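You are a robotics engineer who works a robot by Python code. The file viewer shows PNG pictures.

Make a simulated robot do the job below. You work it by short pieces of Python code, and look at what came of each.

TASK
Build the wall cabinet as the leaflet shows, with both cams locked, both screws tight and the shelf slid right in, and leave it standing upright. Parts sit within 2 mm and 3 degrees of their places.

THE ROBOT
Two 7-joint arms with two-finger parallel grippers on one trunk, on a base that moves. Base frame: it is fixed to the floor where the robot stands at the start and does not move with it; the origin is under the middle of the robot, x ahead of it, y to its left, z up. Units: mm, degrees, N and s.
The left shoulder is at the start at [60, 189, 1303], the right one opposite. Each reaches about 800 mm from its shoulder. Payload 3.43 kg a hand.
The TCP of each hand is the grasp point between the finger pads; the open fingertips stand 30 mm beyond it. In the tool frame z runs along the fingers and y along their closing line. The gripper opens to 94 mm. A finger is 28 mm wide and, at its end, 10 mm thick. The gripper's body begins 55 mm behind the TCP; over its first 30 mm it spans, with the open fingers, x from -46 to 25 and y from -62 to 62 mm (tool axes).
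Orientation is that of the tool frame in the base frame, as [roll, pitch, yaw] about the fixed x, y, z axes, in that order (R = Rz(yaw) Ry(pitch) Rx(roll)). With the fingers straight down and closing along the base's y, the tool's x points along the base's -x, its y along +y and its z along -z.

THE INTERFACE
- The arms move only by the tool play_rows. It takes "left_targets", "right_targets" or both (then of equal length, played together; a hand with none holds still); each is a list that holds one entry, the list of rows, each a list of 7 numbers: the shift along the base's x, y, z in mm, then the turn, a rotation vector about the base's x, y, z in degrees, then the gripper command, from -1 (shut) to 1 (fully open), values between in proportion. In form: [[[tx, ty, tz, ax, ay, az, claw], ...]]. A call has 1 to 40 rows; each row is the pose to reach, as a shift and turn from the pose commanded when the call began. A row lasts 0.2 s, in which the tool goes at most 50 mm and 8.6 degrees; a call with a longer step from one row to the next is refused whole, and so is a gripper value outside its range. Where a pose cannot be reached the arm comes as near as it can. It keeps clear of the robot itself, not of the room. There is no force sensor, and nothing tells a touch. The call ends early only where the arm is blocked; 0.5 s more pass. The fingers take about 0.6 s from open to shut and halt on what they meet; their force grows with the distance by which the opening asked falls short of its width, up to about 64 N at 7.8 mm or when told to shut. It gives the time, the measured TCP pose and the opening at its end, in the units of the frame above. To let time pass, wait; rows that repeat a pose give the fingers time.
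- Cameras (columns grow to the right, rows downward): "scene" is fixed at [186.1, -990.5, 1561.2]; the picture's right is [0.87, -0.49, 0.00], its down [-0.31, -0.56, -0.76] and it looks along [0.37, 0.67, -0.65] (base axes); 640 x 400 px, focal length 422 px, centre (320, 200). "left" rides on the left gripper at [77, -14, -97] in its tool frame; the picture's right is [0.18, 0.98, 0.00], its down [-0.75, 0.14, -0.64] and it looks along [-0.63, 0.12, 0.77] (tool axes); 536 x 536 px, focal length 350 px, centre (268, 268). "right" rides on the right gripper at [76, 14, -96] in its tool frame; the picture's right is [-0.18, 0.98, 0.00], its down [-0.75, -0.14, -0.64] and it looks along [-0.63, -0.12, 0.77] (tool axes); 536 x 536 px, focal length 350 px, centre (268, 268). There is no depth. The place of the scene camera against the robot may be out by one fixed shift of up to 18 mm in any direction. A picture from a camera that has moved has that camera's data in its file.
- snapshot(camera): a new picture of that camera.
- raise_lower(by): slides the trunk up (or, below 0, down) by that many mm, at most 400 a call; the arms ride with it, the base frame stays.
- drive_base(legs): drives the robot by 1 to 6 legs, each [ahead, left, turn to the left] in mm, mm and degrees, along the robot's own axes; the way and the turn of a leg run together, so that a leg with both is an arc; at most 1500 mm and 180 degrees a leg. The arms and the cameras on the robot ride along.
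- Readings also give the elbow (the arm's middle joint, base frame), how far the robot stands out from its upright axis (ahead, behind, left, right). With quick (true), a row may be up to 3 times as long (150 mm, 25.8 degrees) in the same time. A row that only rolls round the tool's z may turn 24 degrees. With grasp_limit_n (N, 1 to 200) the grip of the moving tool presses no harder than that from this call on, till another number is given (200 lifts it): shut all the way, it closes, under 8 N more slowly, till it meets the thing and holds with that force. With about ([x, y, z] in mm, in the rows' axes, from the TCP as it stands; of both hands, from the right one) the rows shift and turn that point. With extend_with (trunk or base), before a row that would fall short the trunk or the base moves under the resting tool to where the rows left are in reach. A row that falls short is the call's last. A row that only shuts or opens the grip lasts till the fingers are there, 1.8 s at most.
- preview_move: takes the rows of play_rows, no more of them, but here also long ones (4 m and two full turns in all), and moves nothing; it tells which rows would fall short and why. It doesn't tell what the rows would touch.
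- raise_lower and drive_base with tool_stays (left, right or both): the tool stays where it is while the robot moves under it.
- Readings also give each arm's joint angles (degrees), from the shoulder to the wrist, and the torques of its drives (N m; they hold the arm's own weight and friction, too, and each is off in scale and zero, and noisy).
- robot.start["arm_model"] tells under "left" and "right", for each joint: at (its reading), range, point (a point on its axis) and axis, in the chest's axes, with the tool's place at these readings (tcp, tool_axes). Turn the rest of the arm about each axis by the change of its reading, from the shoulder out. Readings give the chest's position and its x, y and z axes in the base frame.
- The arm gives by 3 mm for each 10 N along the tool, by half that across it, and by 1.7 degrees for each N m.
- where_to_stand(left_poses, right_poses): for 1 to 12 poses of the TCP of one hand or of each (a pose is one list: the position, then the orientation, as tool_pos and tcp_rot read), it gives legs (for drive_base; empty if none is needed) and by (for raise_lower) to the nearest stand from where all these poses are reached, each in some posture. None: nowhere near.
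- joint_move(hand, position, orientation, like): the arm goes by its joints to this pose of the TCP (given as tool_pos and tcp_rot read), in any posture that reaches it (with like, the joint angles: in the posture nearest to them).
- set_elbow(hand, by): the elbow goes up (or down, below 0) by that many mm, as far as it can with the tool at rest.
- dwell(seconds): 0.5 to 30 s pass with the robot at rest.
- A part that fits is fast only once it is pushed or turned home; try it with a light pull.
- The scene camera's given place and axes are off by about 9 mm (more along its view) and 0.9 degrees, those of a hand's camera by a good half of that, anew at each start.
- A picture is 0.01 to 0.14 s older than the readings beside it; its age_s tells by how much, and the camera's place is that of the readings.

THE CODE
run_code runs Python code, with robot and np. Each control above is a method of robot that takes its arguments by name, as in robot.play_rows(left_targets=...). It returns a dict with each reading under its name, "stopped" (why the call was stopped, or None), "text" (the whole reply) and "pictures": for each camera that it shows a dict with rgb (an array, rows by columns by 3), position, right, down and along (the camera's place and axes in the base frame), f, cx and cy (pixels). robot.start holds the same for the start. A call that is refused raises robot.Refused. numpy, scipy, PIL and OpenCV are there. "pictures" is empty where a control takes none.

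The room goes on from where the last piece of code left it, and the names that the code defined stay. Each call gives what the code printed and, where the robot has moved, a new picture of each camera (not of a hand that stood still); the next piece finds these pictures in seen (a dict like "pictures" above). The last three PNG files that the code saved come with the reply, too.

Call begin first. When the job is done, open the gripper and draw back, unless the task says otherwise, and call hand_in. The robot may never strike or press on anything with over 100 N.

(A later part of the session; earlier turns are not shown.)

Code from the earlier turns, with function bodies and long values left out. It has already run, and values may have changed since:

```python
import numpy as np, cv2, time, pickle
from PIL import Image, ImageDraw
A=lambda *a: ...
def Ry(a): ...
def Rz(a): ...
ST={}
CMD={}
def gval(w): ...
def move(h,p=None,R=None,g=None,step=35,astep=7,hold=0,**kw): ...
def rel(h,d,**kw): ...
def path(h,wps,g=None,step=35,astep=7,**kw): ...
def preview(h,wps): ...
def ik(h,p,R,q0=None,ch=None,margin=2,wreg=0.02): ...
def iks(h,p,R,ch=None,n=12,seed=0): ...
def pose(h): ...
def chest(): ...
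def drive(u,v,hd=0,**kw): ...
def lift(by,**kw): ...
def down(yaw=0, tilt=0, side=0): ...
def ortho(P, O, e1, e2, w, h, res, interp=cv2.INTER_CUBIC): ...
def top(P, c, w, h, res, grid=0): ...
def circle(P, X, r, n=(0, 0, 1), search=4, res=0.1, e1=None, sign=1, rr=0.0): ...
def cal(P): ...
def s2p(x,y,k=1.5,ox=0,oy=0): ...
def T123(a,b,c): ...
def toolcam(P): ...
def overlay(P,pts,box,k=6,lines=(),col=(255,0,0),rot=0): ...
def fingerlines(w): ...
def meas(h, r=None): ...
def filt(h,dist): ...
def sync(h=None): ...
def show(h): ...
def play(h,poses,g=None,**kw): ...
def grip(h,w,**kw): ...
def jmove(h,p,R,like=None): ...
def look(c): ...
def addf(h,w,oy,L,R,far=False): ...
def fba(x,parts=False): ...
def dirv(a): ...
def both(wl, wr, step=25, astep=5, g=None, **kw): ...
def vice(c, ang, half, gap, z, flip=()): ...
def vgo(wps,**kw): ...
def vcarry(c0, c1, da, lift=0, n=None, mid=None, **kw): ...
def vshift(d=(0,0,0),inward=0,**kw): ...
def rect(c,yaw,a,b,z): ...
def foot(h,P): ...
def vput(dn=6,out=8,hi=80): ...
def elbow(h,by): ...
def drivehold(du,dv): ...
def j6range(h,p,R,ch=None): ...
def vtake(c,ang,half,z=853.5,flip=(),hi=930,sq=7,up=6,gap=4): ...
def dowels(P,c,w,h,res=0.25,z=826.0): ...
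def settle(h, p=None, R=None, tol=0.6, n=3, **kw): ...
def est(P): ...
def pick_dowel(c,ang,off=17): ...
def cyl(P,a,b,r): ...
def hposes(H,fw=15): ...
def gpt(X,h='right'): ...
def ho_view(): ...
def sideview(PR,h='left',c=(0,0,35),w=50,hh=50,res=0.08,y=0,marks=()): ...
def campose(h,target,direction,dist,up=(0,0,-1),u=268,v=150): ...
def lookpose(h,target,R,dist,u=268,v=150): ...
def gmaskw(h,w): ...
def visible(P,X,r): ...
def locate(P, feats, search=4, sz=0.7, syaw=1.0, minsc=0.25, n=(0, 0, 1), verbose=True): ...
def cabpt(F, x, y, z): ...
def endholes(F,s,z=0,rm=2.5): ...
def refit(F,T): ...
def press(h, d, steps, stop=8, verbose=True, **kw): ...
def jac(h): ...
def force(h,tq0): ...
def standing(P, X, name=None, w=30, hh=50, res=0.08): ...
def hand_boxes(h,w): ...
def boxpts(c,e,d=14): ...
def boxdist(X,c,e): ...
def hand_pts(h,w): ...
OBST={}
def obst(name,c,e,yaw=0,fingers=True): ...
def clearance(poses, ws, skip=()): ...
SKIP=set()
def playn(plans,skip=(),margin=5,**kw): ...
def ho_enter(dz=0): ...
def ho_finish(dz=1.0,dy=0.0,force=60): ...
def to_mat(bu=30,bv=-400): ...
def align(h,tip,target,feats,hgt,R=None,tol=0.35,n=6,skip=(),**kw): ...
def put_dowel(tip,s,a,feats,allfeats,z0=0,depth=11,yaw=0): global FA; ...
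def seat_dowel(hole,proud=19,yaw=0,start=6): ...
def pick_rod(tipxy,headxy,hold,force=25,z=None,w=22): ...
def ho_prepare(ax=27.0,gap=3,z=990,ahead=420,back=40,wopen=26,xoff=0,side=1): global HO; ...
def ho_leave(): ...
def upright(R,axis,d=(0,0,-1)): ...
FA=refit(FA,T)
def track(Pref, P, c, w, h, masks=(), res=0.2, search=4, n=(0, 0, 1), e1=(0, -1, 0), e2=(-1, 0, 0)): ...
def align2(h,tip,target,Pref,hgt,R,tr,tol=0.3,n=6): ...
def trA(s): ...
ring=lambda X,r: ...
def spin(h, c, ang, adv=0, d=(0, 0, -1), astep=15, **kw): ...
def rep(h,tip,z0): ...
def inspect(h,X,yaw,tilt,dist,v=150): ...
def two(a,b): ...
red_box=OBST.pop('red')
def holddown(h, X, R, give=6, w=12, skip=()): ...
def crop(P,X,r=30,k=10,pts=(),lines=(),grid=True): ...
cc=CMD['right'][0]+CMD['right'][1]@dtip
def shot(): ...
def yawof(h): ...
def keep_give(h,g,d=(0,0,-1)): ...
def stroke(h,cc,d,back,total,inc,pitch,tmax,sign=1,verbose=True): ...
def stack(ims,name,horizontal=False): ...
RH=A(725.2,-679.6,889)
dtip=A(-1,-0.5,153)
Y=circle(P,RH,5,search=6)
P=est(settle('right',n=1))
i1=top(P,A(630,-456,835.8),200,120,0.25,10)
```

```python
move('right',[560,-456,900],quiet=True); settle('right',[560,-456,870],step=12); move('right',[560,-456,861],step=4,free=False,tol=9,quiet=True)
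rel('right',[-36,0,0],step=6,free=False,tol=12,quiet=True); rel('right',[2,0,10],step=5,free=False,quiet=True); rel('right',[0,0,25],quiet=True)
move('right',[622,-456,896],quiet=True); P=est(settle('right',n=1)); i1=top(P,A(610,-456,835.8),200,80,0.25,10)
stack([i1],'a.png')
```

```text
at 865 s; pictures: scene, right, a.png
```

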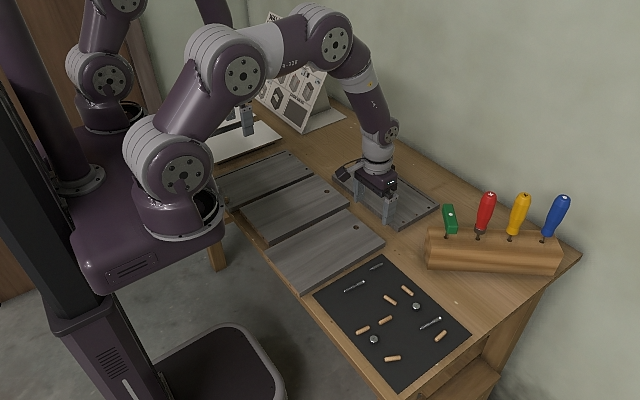

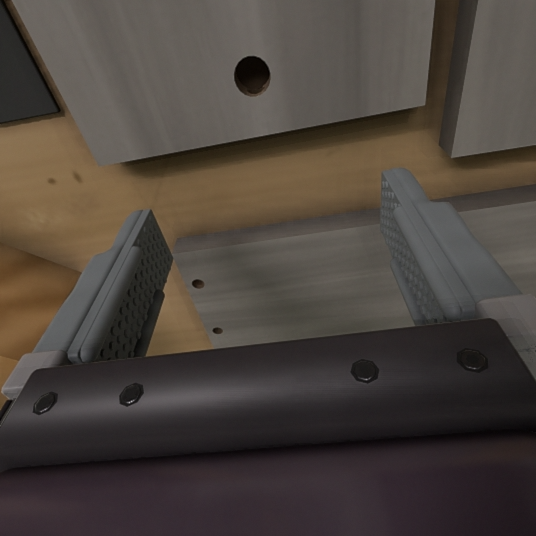

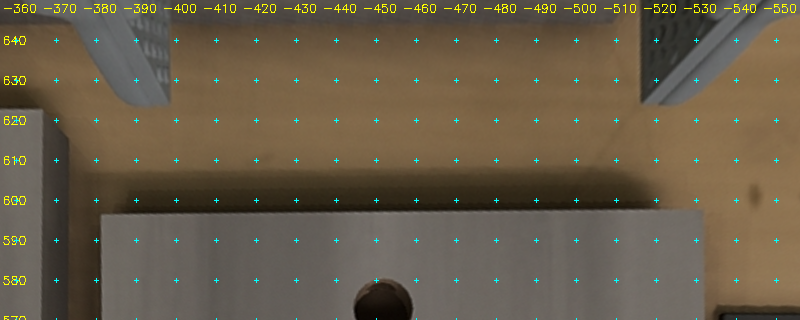

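```python
move('right',[620,-456.5,854],step=12,quiet=True); move('right',[543,-456.5,854],step=8,tol=10,free=False); rel('right',[6,0,0],quiet=True); rel('right',[0,0,140],quiet=True)
drive(-60,-268,0); move('right',[330,-456,1000],quiet=True); P=est(settle('right',n=1)); i1=top(P,A(360,-456,835.8),220,200,0.25,10); stack([i1],'a.png')
drive(-260,-268,0)
RH0=Ry(-90)@down(-90)
move('right',[180,-456,960],down(-90),quiet=True); show('right')
for z in (828,900): print(iks('right',A(230,-456,z),RH0,n=4))
preview('right',[([230,-456,880],RH0)])
```

```text
right t=868.1 p [ 541.4 -455.1  854.2] rpy [180.    0.3 180. ] w 93.9 | m-c [-1.6  1.4  0.2] [-0.1 -0.1 -0. ] q [ 0 40 41 87  0 11  0]
base [ -65.41 -267.06   -0.6 ] None stands out [465.0, 259.0, 270.0, 267.0]
base [-261.06 -267.48    0.5 ] None stands out [440.0, 261.0, 270.0, 267.0]
right t=878.6 p [ 181.2 -456.5  959.6] rpy [180.    0.2  90. ] w 93.9 | m-c [ 0.3 -0.1 -0.1] [-0.1  0.   0. ] q [ 0 28 34 92  0 26 90]
[array([  0.97,  75.83,  68.15,  41.99,  -0.59, -96.03,  90.04])]
[array([  1.01,  53.3 ,  79.17,  53.88,  -0.62, -96.41,  90.03])]
every row is in reach
at 879 s; pictures: scene, right, left, a.png
```

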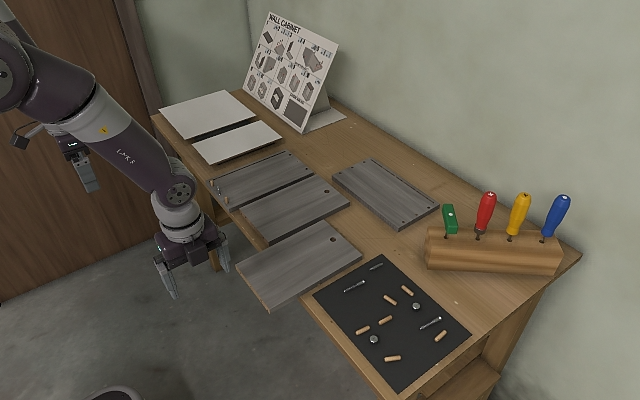

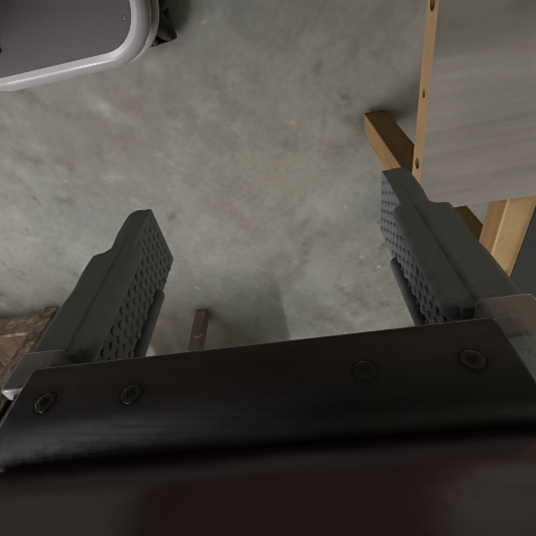

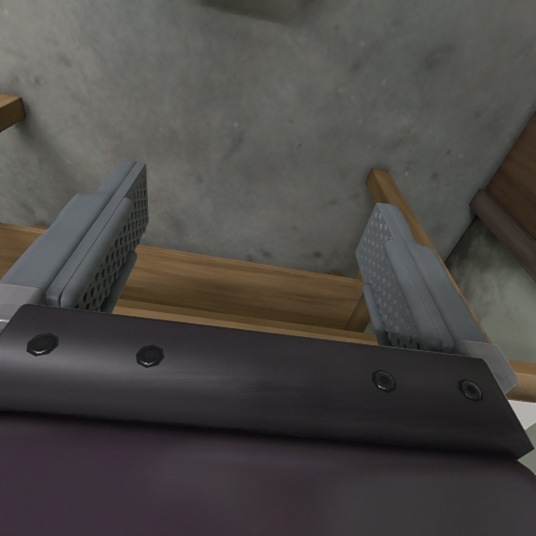

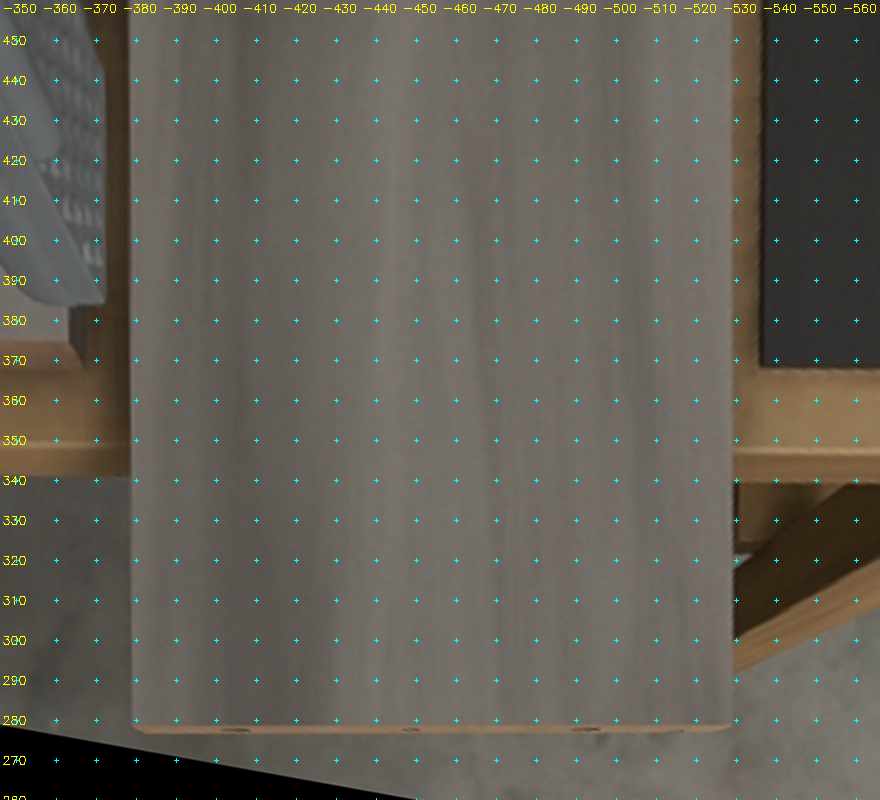

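```python
path('right',[([200,-454,900],RH0),([225,-453.9,828],None)],g=gval(44)); P=est(settle('right',[235,-453.9,827.8],RH0))
def boxlines(c,e,R=np.eye(3)):
    c=A(c); L=[]
    for ax in range(3):
        o=[i for i in range(3) if i!=ax]
        for a in (1,-1):
            for b in (1,-1):
                s=np.zeros(3); s[o[0]]=a; s[o[1]]=b; s1=s.copy(); s[ax]=1; s1[ax]=-1; L.append([c+R@(s*A(e)),c+R@(s1*A(e))])
    return L
hs=[(A(278.8,-378.8-d,827.8),r) for d,r in ((25,4),(70,2.5),(115,4))]
T=locate(P,hs,n=(1,0,0),sz=1.5)
stack([overlay(P,[T(x) for x,r in hs],(130,0,400,340),3,boxlines((403.8,-453.9,827.8),(125,75,8)))],'a.png')
```

```text
right t=882.4 p [ 225.1 -453.2  828.4] rpy [90.  -0.1 90.3] w 44.6 | m-c [0.1 0.7 0.4] [0.1 0.  0.3] q [  0  76  66  47   0 -99  90]
locate n=3 shift [-0.22  0.45  0.19] yaw -0.12 res px 0.22 sc [1.62, 1.42, 1.22]
at 884 s; pictures: scene, right, a.png
```

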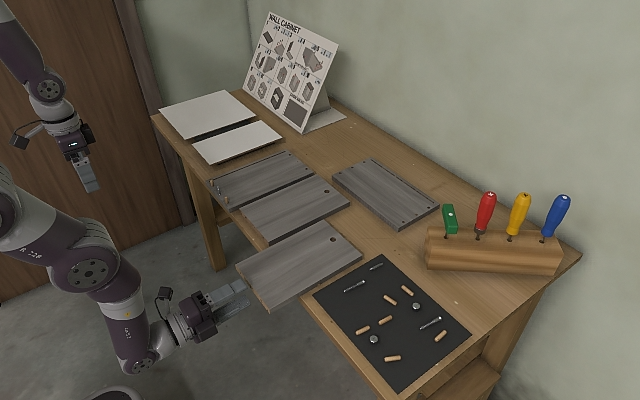

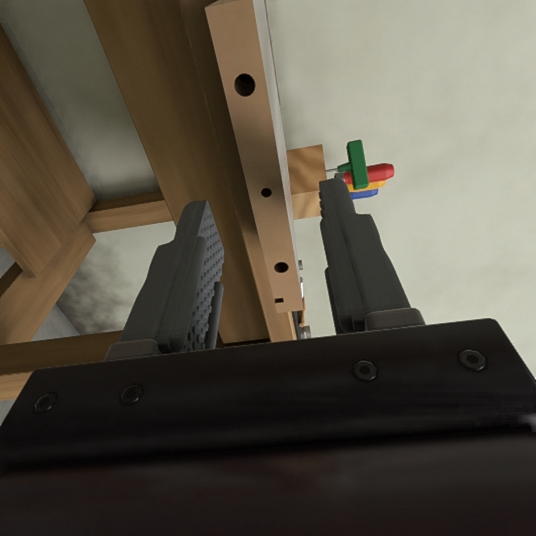

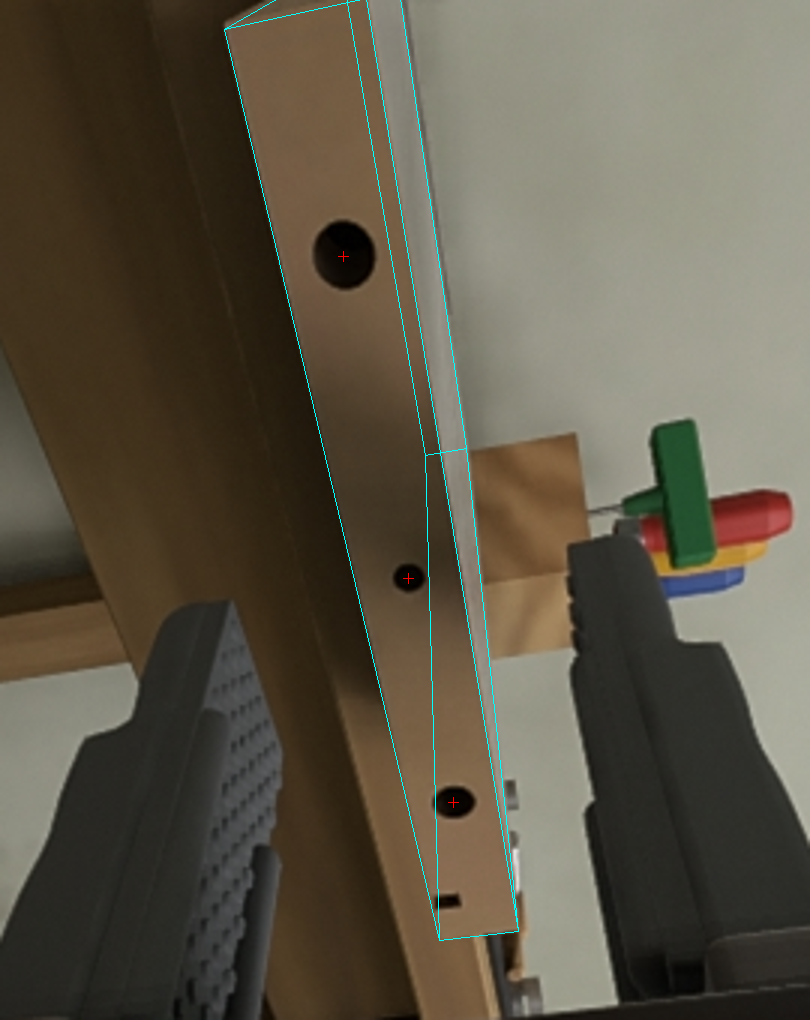

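```python
move('right',[302,-453.6,828],step=15,quiet=True); P=est(settle('right',[309.5,-453.6,828],RH0,step=5))
Pg0=P; print(grip('right',0,grasp_limit_n=200)); Pg1=est(look('right')); show('right')
rel('right',[0,0,30],step=6,free=False); Pg2=est(look('right'))
DC=A(5,0,93.3)  # placeholder
p,R=Pg0['est']; Dloc=R.T@(A(403.6,-453.5,828)-p); print('panel centre in tool',Dloc)
stack([overlay(toolcam(P),[],(180,0,330,300),4,boxlines(Dloc,(75,8,125))) for P in (Pg0,Pg1,Pg2)],'a.png',True)
```

```text
19.8
right t=887.6 p [ 309.9 -454.2  827.7] rpy [90.1  0.1 90.1] w 19.8 | m-c [ 0.3 -0.6 -0.2] [-0.1  0.1  0.1] q [  0  82  53  40   0 -85  90]
right t=889.2 p [ 309.  -454.2  856.2] rpy [90.4  0.1 90. ] w 19.8 | m-c [-0.6 -0.6 -1.7] [-0.1  0.4 -0. ] q [  0  73  58  46   0 -86  90]
panel centre in tool [-0.51  0.13 94.62]
at 889 s; pictures: scene, right, a.png
```

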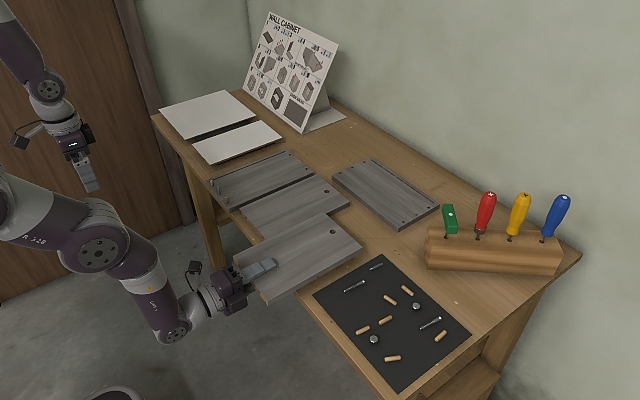

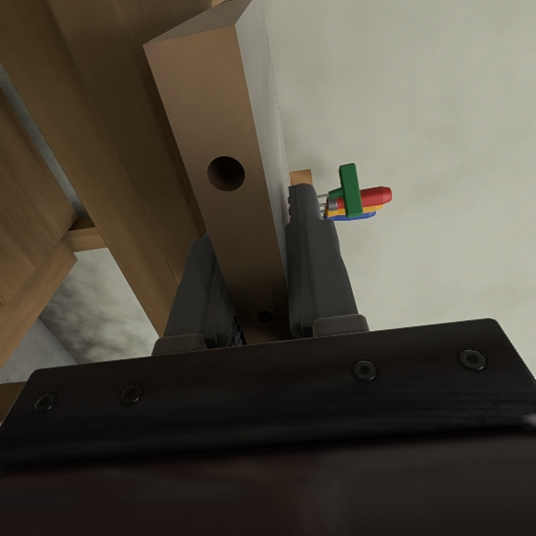

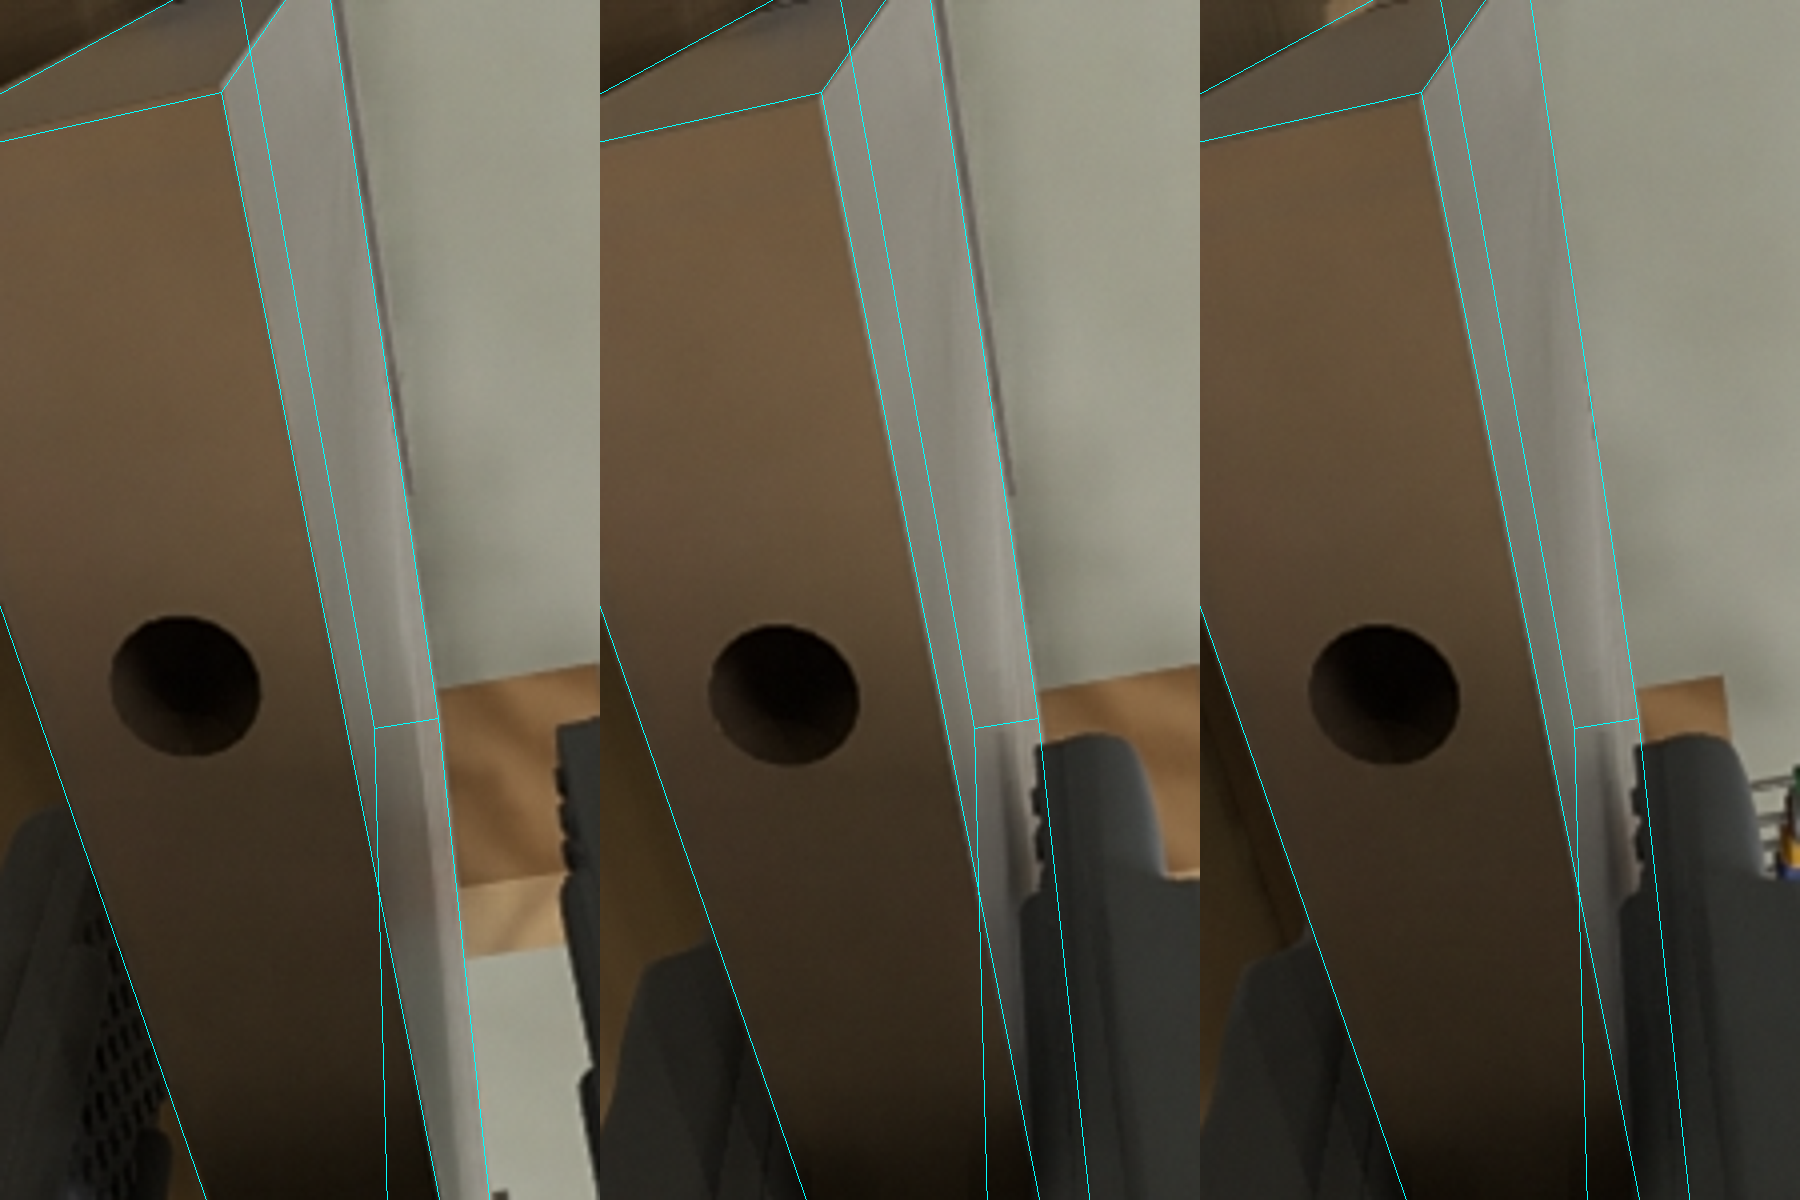

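```python
rel('right',[0,0,80],step=15,quiet=True); lift(110); drive(-100,-268,0)
q1=ST['right_joint angles'][0]; print(ST['right_joint angles'],CMD['right'][0])
v=CMD['right'][0][1]
move('right',[420,v,1090],quiet=True,step=20)
move('right',[390,v,1140],down(-90),astep=5,step=20)
move('right',None,down(0),astep=6,quiet=True); move('right',None,down(90),astep=6)
P=look('right'); stack([overlay(toolcam(P),[],(180,0,330,300),3,boxlines(Dloc,(75,8,125)))],'a.png')
```

```text
chest [-257.8  -267.18 1320.1 ] None
base [ -96.41 -267.54    0.8 ] None stands out [600.0, 259.0, 270.0, 267.0]
[0.1, 51.8, 63.8, 61.3, 0.2, -86.7, 89.9] [ 473.58 -454.32 1048.7 ]
right t=900.3 p [ 389.5 -453.1 1141.6] rpy [179.6   0.1  90. ] w 19.8 | m-c [-0.5  1.2  1.6] [-0.1 -0.4  0. ] q [ 0 28 23 88  0 40 90]
right t=907.1 p [ 388.2 -452.8 1140.5] rpy [-179.3   -0.2  -90. ] w 19.8 | m-c [-1.6  0.1 -0.6] [-0.2 -0.7  0. ] q [  0  28  24  88   0  39 -89]
at 907 s; pictures: scene, right, left, a.png
```

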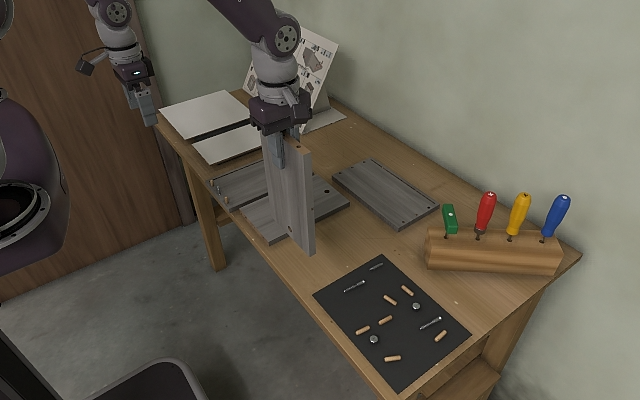

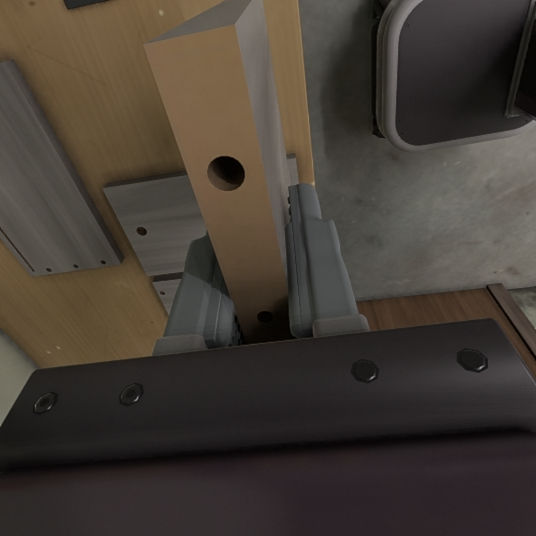

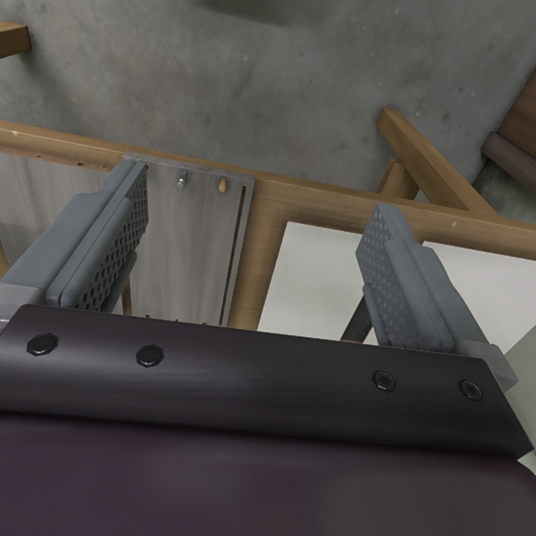

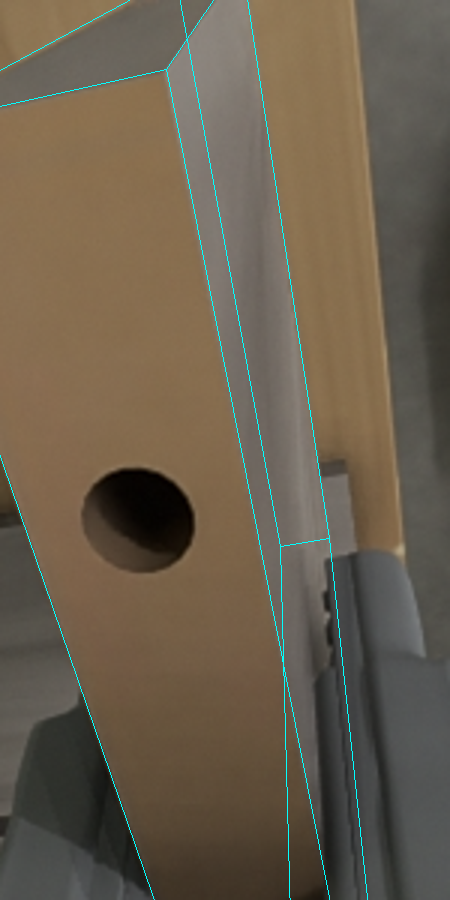

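```python
drive(-20,-290,0)
move('left',[560,-110,960],down(0),quiet=True); P=est(settle('left',n=1)); T=locate(P,endholes(FA,-1),search=5); far=T(cabpt(FA,0,-127,0))
move('left',[400,-110,960],down(0),quiet=True); P=est(settle('left',n=1)); 
stack([top(P,A(385,-125,835.8),180,90,0.15,10)],'a.png')
print(far,FA)
move('left',[380,60,1000],down(-60,10),quiet=True)
Rw=down(-90,48); pw=lookpose('left',A(358,-49,850),Rw,235,v=215); print(pw)
move('left',pw+A(0,10,60),Rw,quiet=True); settle('left',pw,Rw); show('left')
```

```text
base [ -24.1  -291.36    0.  ] None stands out [535.0, 248.0, 270.0, 292.0]
locate n=2 shift [ 0.02 -2.23  0.17] yaw -1.01 res px 0.06 sc [0.79, 0.87]
[ 615.38 -131.4   835.97] [ 488.76 -129.55   90.18]
[347.1   52.94 884.86]
PREVIEW left hand would fall short: row 7 (row 7: joint 6 at its end (1 is at the shoulder); short by 9.0 mm and 7.0 degrees; another posture of the arm reaches the last pose; with extend_with the robot looks for a place from which the rows are in reach)
Traceback (most recent call last):
  File "code94", line 9, in <module>
    move('left',pw+A(0,10,60),Rw,quiet=True); settle('left',pw,Rw); show('left')
    ~~~~^^^^^^^^^^^^^^^^^^^^^^^^^^^^^^^^^^^^
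Stop: preview
at 917 s; pictures: scene, right, left, a.png
```

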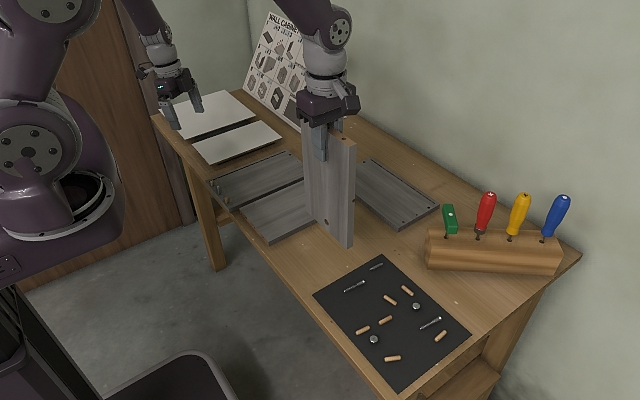

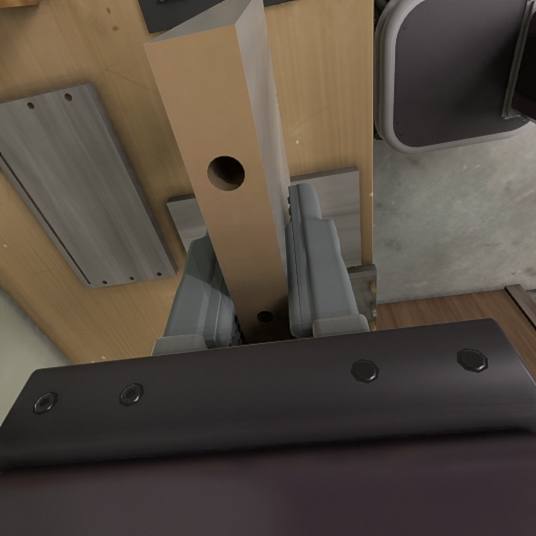

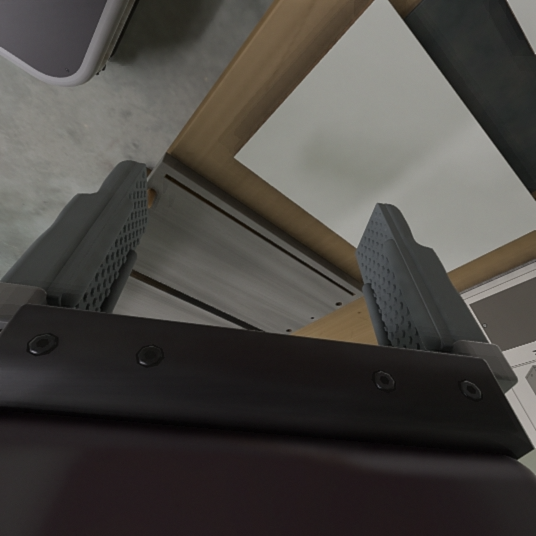

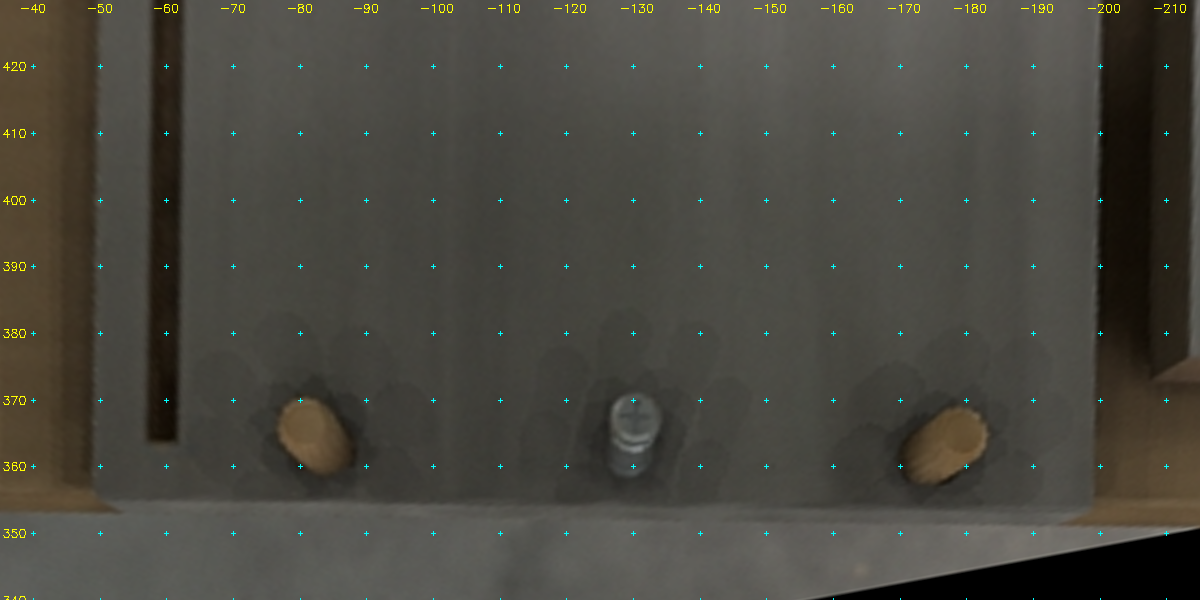

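```python
FA=A(488.8,-130.3,89.4)
move('left',[380,0,1000],quiet=True)
drive(-40,-190,0)
Rw=down(-90,42); pw=lookpose('left',A(358,-49,850),Rw,225,v=215); print(pw)
move('left',pw+A(0,10,60),Rw,quiet=True); settle('left',pw,Rw); show('left')
RD_=down(FA[2]); Dhole=A(4.4,0,219.6)
def sidepose(s,hgt,R): return cabpt(FA,0,127*s,hgt)-R@Dhole
move('right',sidepose(1,80,RD_),RD_,step=20,quiet=True); settle('right',sidepose(1,33,RD_),RD_,step=10); show('right')
PL=est(look('left'))
def Dlines(): p,R=CMD['right']; return boxlines(p+R@Dloc,(75,8,125),R)
def Alines(): return boxlines(cabpt(FA,5,0,-8),(75,135,8),Rz(FA[2]))
def planeview(P,O,e1,w,h,res,step=5,e2=(0,0,-1)):
    im=ortho(P,O,e1,e2,w,h,res).copy(); H,W=im.shape[:2]
    for a in np.arange(-(w//2//step)*step,w/2,step):
        x=int(round(a/res+(W-1)/2)); cv2.putText(im,'%d'%a,(x-8,12),0,0.4,(255,255,0),1)
        for b in np.arange(-(h//2//step)*step,h/2,step):
            y=int(round(b/res+(H-1)/2)); cv2.drawMarker(im,(x,y),(0,255,255),cv2.MARKER_CROSS,5,1); cv2.putText(im,'%d'%b,(2,y+4),0,0.4,(255,255,0),1)
    return im
def boost(im,g=1.8): return (255*(np.asarray(im)/255.)**(1/g)).astype(np.uint8)
stack([boost(planeview(PL,cabpt(FA,80,127,20),-dirv(FA[2]+90),50,90,0.1))],'a.png')
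```

```text
base [ -40.42 -185.33   -0.1 ] None stands out [534.0, 245.0, 394.0, 289.0]
[348.    39.21 892.44]
left t=923.1 p [348.4  39.  892. ] rpy [179.9  42.   89.6] w 93.5 | m-c [ 0.2 -0.1 -0.2] [ 0.  -0.1 -0.2] q [  29   60   56   49   50   50 -163]
right t=929.6 p [ 362.3 -124.1 1088.7] rpy [-179.9   -0.1  -90.7] w 19.8 | m-c [0.3 0.3 0.2] [-0.1 -0.1 -0.1] q [-37  33  28  86   0  33 -53]
at 930 s; pictures: scene, right, left, a.png
```

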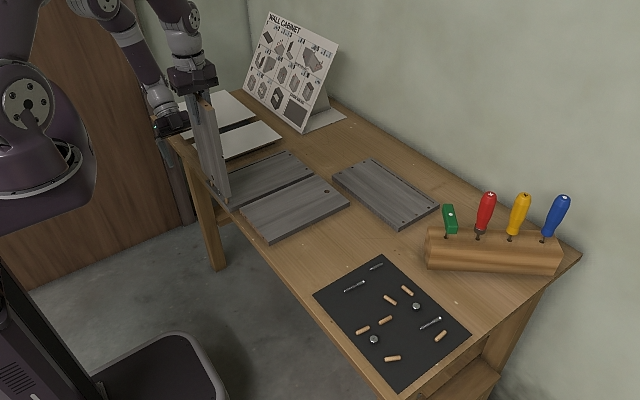

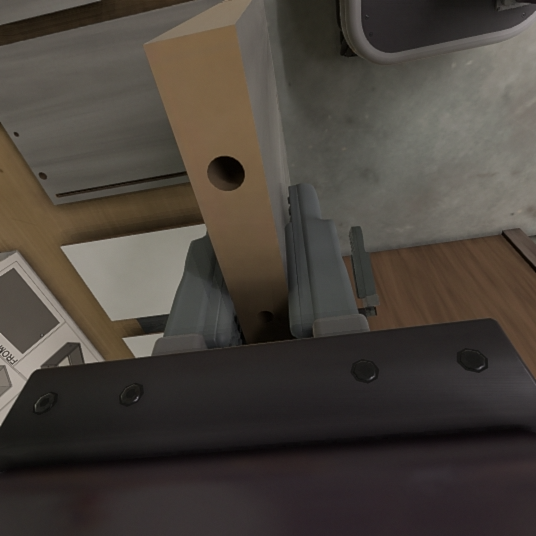

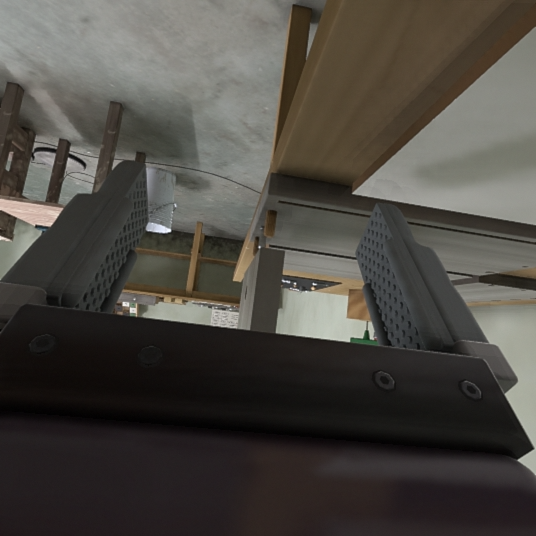

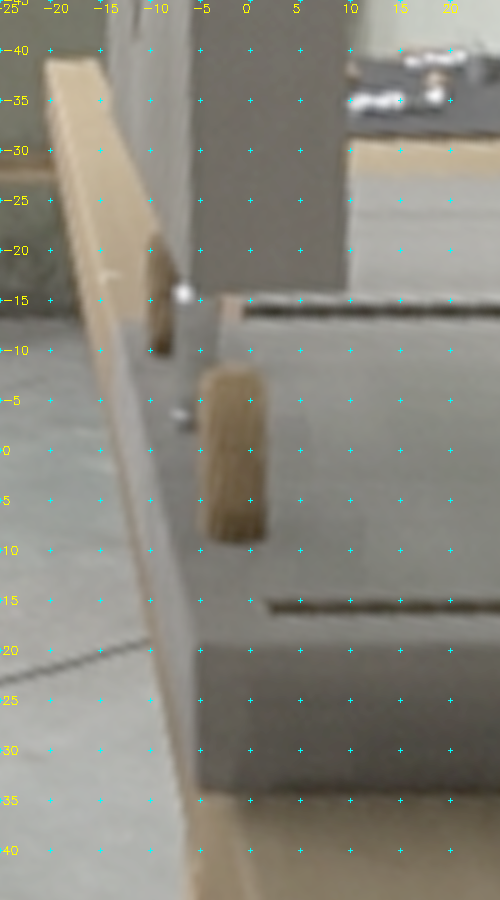

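```python
obst('A',cabpt(FA,5,0,-8),(75,135,8),FA[2]); obst('S',(520,62,835),(125,70,13)); obst('W',(520,290,835),(130,122,13)); obst('C',(500,-292,828),(125,75,8))
obst('side',(362,-124,990),(8,75,125)); SKIP.add('right:side')
Rw2=down(-45,25); pw2=lookpose('left',A(356,-129,852),Rw2,250,v=235); print(pw2,ik('left',pw2,Rw2))
path('left',[(CMD['left'][0]+A(-30,-10,0),down(-75,32)),(pw2,Rw2)],quiet=True); settle('left',pw2,Rw2); show('left')
PL2=est(look('left')); print(PL2['position'])
stack([boost(planeview(PL2,cabpt(FA,5,135,20),-dirv(FA[2]),180,90,0.1))],'a.png')
```

```text
[275.21 -68.55 920.38] (array([  -1.47,   17.51,   93.  ,   69.62,  127.  ,   23.37, -170.  ]), np.float64(13.502203373429253), np.float64(4.697580955242261))
PREVIEW left hand would fall short: row 6, 7, 8 (row 6: joint 3, 7 at its end (1 is at the shoulder); short by 9.0 mm and 2.0 degrees; another posture of the arm reaches the last pose; with extend_with the robot looks for a place from which the rows are in reach)
Traceback (most recent call last):
  File "code96", line 5, in <module>
    path('left',[(CMD['left'][0]+A(-30,-10,0),down(-75,32)),(pw2,Rw2)],quiet=True); settle('left',pw2,Rw2); show('left')
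    ~~~~^^^^^^^^^^^^^^^^^^^^^^^^^^^^^^^^^^^^^^^^^^^^^^^^^^^^^^^^^^^^^^^^^^^^^^^^^^
Stop: preview
at 930 s; pictures: scene
```

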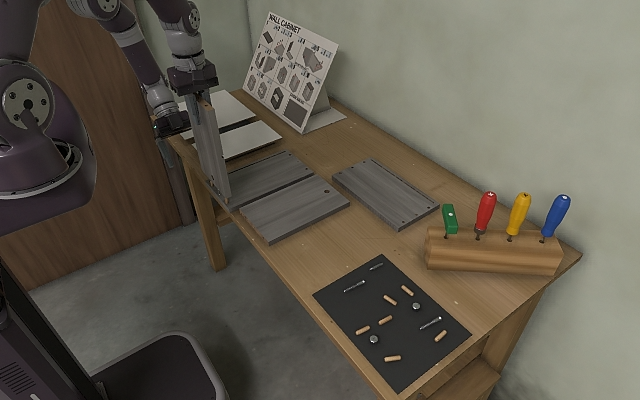

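```python
Rw2=down(-40,55); pw2=lookpose('left',A(356,-129,852),Rw2,240,v=215); print(pw2,[q.round() for q in iks('left',pw2,Rw2,n=8)])
pm=A(290,170,1010); Rm=down(-50,55); print([q.round() for q in iks('left',pm,Rm,n=8)])
for bu in (-110,-140):
    ch=(chest()[0]+A(bu+40,0,0),chest()[1])
    print(bu,[q.round() for q in iks('left',pw2,Rw2,ch,n=6)],ik('right',*CMD['right'],ch=ch))
```

```text
[264.13 -66.73 874.51] [array([ 18.,  77.,  52.,  88., -45., -79., -32.])]
[array([  62.,   57.,   23.,   99., -112.,  -55.,    1.])]
-110 [array([ 12.,  75.,  46.,  85., -42., -73., -21.])] (array([-31.44,  44.51,  20.75,  71.92,   0.09,  42.65, -58.23]), np.float64(0.003413542191969099), np.float64(0.0006618530849969238))
-140 [array([ 10.,  75.,  42.,  83., -42., -69., -17.])] (array([-29.68,  50.35,  17.05,  65.03,   0.09,  47.4 , -59.98]), np.float64(0.005747330996143048), np.float64(0.0010675064732156433))
at 930 s; pictures: none, as the robot has not moved
```

```python
move('left',[320,170,1010],down(-80,40),quiet=True)
jmove('left',pm,Rm,[62,57,23,99,-112,-55,1])
path('left',[([260,60,920],Rw2),(pw2,Rw2)],quiet=True); settle('left',pw2,Rw2); show('left')
PL2=est(look('left')); print(PL2['position'],CMD['right'][0],pose('right')[0])
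stack([boost(planeview(PL2,cabpt(FA,5,135,20),-dirv(FA[2]),180,90,0.1))],'a.png')
```

```text
left t=935.2 p [ 289.8  169.  1009.9] rpy [179.7  55.1 129.9] w 93.5 | m-c [-0.2 -1.  -0.1] [ 0.  -0.2  0.1] q [  62   60   22   97 -112  -55    0]
left t=938.1 p [263.9 -66.5 874.8] rpy [179.8  55.1 139.6] w 93.5 | m-c [-0.1  0.1  0.1] [ 0.  -0.  -0.1] q [ 20  81  49  87 -46 -78 -32]
[159.18  10.06 868.2 ] [ 362.03 -124.4  1088.52] [ 361.62 -125.86 1087.1 ]
at 938 s; pictures: scene, left, a.png
```

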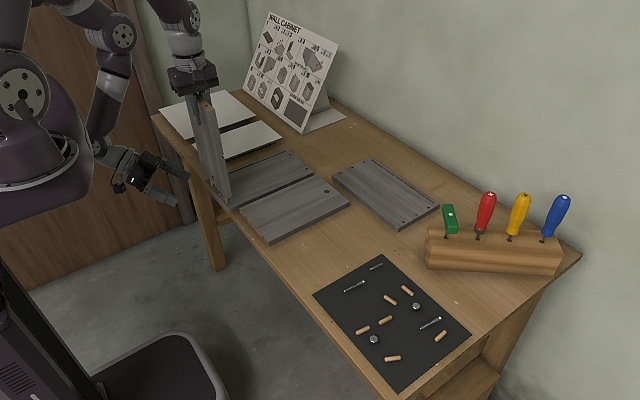

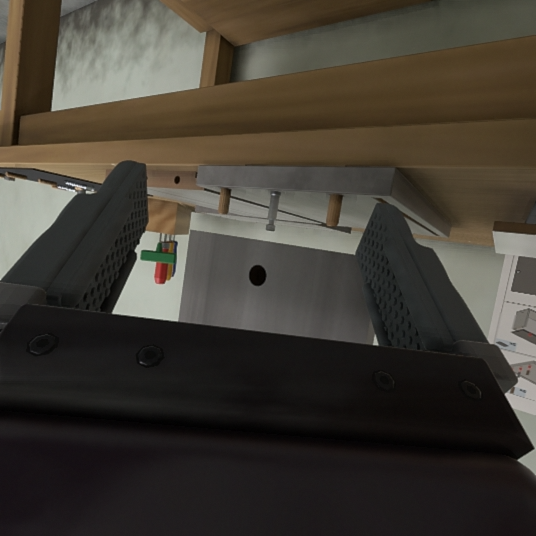

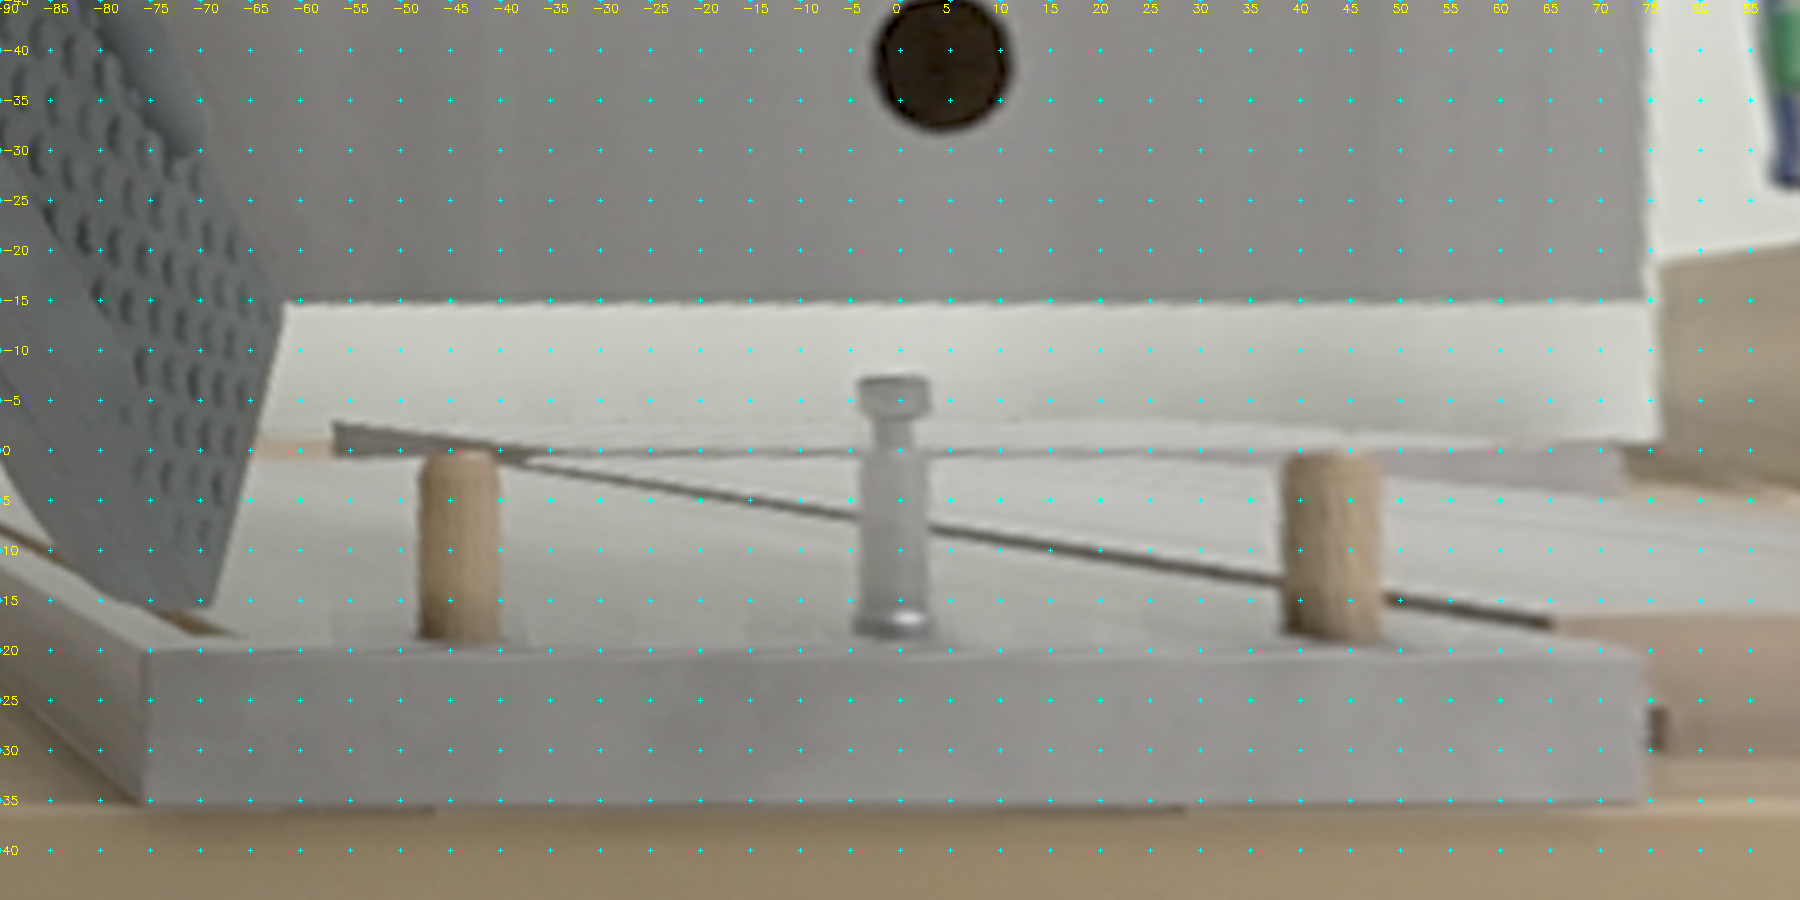

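```python
import inspect as _insp, types
names=[n for n,v in list(globals().items()) if isinstance(v,types.FunctionType)]
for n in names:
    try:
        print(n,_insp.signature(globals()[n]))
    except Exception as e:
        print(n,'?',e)
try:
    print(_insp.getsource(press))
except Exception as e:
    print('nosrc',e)
print(OBST.keys(), SKIP)
show()
```

```text
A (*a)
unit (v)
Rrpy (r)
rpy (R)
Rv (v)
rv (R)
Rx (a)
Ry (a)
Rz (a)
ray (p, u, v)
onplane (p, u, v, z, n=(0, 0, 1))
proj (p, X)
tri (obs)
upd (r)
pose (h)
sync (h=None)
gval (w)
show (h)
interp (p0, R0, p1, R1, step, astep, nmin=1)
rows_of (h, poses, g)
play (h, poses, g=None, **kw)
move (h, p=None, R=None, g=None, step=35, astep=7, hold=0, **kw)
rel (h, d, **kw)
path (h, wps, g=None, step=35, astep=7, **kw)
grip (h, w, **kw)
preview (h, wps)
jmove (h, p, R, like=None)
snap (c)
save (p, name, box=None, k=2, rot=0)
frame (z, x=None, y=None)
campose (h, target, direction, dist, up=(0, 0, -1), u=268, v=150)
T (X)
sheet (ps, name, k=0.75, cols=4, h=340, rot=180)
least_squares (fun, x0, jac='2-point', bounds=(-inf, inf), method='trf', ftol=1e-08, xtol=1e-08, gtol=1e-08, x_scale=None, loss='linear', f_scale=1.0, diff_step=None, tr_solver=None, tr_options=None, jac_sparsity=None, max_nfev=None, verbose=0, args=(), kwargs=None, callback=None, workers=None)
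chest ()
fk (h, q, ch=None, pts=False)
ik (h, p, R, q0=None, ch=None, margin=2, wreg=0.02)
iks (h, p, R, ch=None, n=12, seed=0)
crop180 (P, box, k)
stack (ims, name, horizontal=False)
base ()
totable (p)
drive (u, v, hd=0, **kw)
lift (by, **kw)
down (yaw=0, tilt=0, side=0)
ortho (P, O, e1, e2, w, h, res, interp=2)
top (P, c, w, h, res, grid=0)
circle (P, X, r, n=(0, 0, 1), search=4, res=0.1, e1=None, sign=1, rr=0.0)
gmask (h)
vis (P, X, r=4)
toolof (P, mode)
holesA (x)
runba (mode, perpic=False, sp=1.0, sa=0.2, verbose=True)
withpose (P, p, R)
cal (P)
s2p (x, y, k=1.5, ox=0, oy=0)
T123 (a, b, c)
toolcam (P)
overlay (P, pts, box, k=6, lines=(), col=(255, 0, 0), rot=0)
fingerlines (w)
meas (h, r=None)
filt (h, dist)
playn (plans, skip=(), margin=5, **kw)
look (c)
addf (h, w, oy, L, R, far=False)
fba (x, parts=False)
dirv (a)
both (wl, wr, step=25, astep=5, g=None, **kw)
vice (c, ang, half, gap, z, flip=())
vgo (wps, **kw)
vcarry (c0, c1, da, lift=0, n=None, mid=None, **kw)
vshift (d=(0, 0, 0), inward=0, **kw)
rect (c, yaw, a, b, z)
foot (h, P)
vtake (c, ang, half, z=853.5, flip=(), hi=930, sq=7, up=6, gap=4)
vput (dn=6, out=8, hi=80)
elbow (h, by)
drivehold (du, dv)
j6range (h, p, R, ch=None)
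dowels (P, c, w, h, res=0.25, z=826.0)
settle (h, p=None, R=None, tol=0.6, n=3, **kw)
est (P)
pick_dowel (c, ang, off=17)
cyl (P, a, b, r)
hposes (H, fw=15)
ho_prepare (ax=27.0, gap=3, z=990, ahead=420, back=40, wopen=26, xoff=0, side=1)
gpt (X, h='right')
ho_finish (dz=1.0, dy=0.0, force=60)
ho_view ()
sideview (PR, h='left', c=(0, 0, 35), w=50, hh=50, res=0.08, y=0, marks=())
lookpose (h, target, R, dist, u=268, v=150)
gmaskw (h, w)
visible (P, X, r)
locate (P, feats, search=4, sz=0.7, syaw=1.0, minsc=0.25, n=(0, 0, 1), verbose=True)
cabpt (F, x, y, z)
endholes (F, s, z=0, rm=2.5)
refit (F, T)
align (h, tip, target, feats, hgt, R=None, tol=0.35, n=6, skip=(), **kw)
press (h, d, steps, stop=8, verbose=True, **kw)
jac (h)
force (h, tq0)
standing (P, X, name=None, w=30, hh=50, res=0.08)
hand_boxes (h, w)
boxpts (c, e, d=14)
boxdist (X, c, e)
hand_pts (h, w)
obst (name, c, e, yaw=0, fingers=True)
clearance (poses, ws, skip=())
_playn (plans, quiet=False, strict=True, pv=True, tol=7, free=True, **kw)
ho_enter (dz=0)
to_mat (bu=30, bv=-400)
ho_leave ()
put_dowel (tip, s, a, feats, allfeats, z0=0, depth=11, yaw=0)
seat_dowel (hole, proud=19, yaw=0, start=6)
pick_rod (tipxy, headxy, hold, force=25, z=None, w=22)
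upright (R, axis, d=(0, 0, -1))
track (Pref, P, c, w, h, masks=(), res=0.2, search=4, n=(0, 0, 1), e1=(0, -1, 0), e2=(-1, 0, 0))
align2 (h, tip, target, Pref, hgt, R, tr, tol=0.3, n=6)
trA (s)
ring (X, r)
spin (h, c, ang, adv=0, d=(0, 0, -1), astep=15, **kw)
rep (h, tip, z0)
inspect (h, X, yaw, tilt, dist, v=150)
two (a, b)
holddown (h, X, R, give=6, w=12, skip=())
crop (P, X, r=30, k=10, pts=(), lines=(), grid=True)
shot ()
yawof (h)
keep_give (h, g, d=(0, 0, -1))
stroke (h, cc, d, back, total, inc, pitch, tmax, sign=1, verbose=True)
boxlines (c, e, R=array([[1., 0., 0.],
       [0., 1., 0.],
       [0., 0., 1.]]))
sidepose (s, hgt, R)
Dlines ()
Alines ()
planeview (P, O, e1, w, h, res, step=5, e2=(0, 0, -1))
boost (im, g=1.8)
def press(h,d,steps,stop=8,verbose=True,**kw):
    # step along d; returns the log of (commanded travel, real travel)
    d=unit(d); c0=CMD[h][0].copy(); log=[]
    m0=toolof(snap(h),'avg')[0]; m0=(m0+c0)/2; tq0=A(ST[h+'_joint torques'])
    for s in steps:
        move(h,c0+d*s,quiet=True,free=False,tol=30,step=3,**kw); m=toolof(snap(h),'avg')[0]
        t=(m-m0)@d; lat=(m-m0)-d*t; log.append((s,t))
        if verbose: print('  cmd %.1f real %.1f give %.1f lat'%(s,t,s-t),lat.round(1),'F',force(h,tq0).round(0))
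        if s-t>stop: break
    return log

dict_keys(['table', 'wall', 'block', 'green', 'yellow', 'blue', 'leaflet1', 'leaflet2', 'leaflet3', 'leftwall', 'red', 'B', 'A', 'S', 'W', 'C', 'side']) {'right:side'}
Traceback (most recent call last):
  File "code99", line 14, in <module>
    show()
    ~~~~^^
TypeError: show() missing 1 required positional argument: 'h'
at 938 s; pictures: none, as the robot has not moved
```

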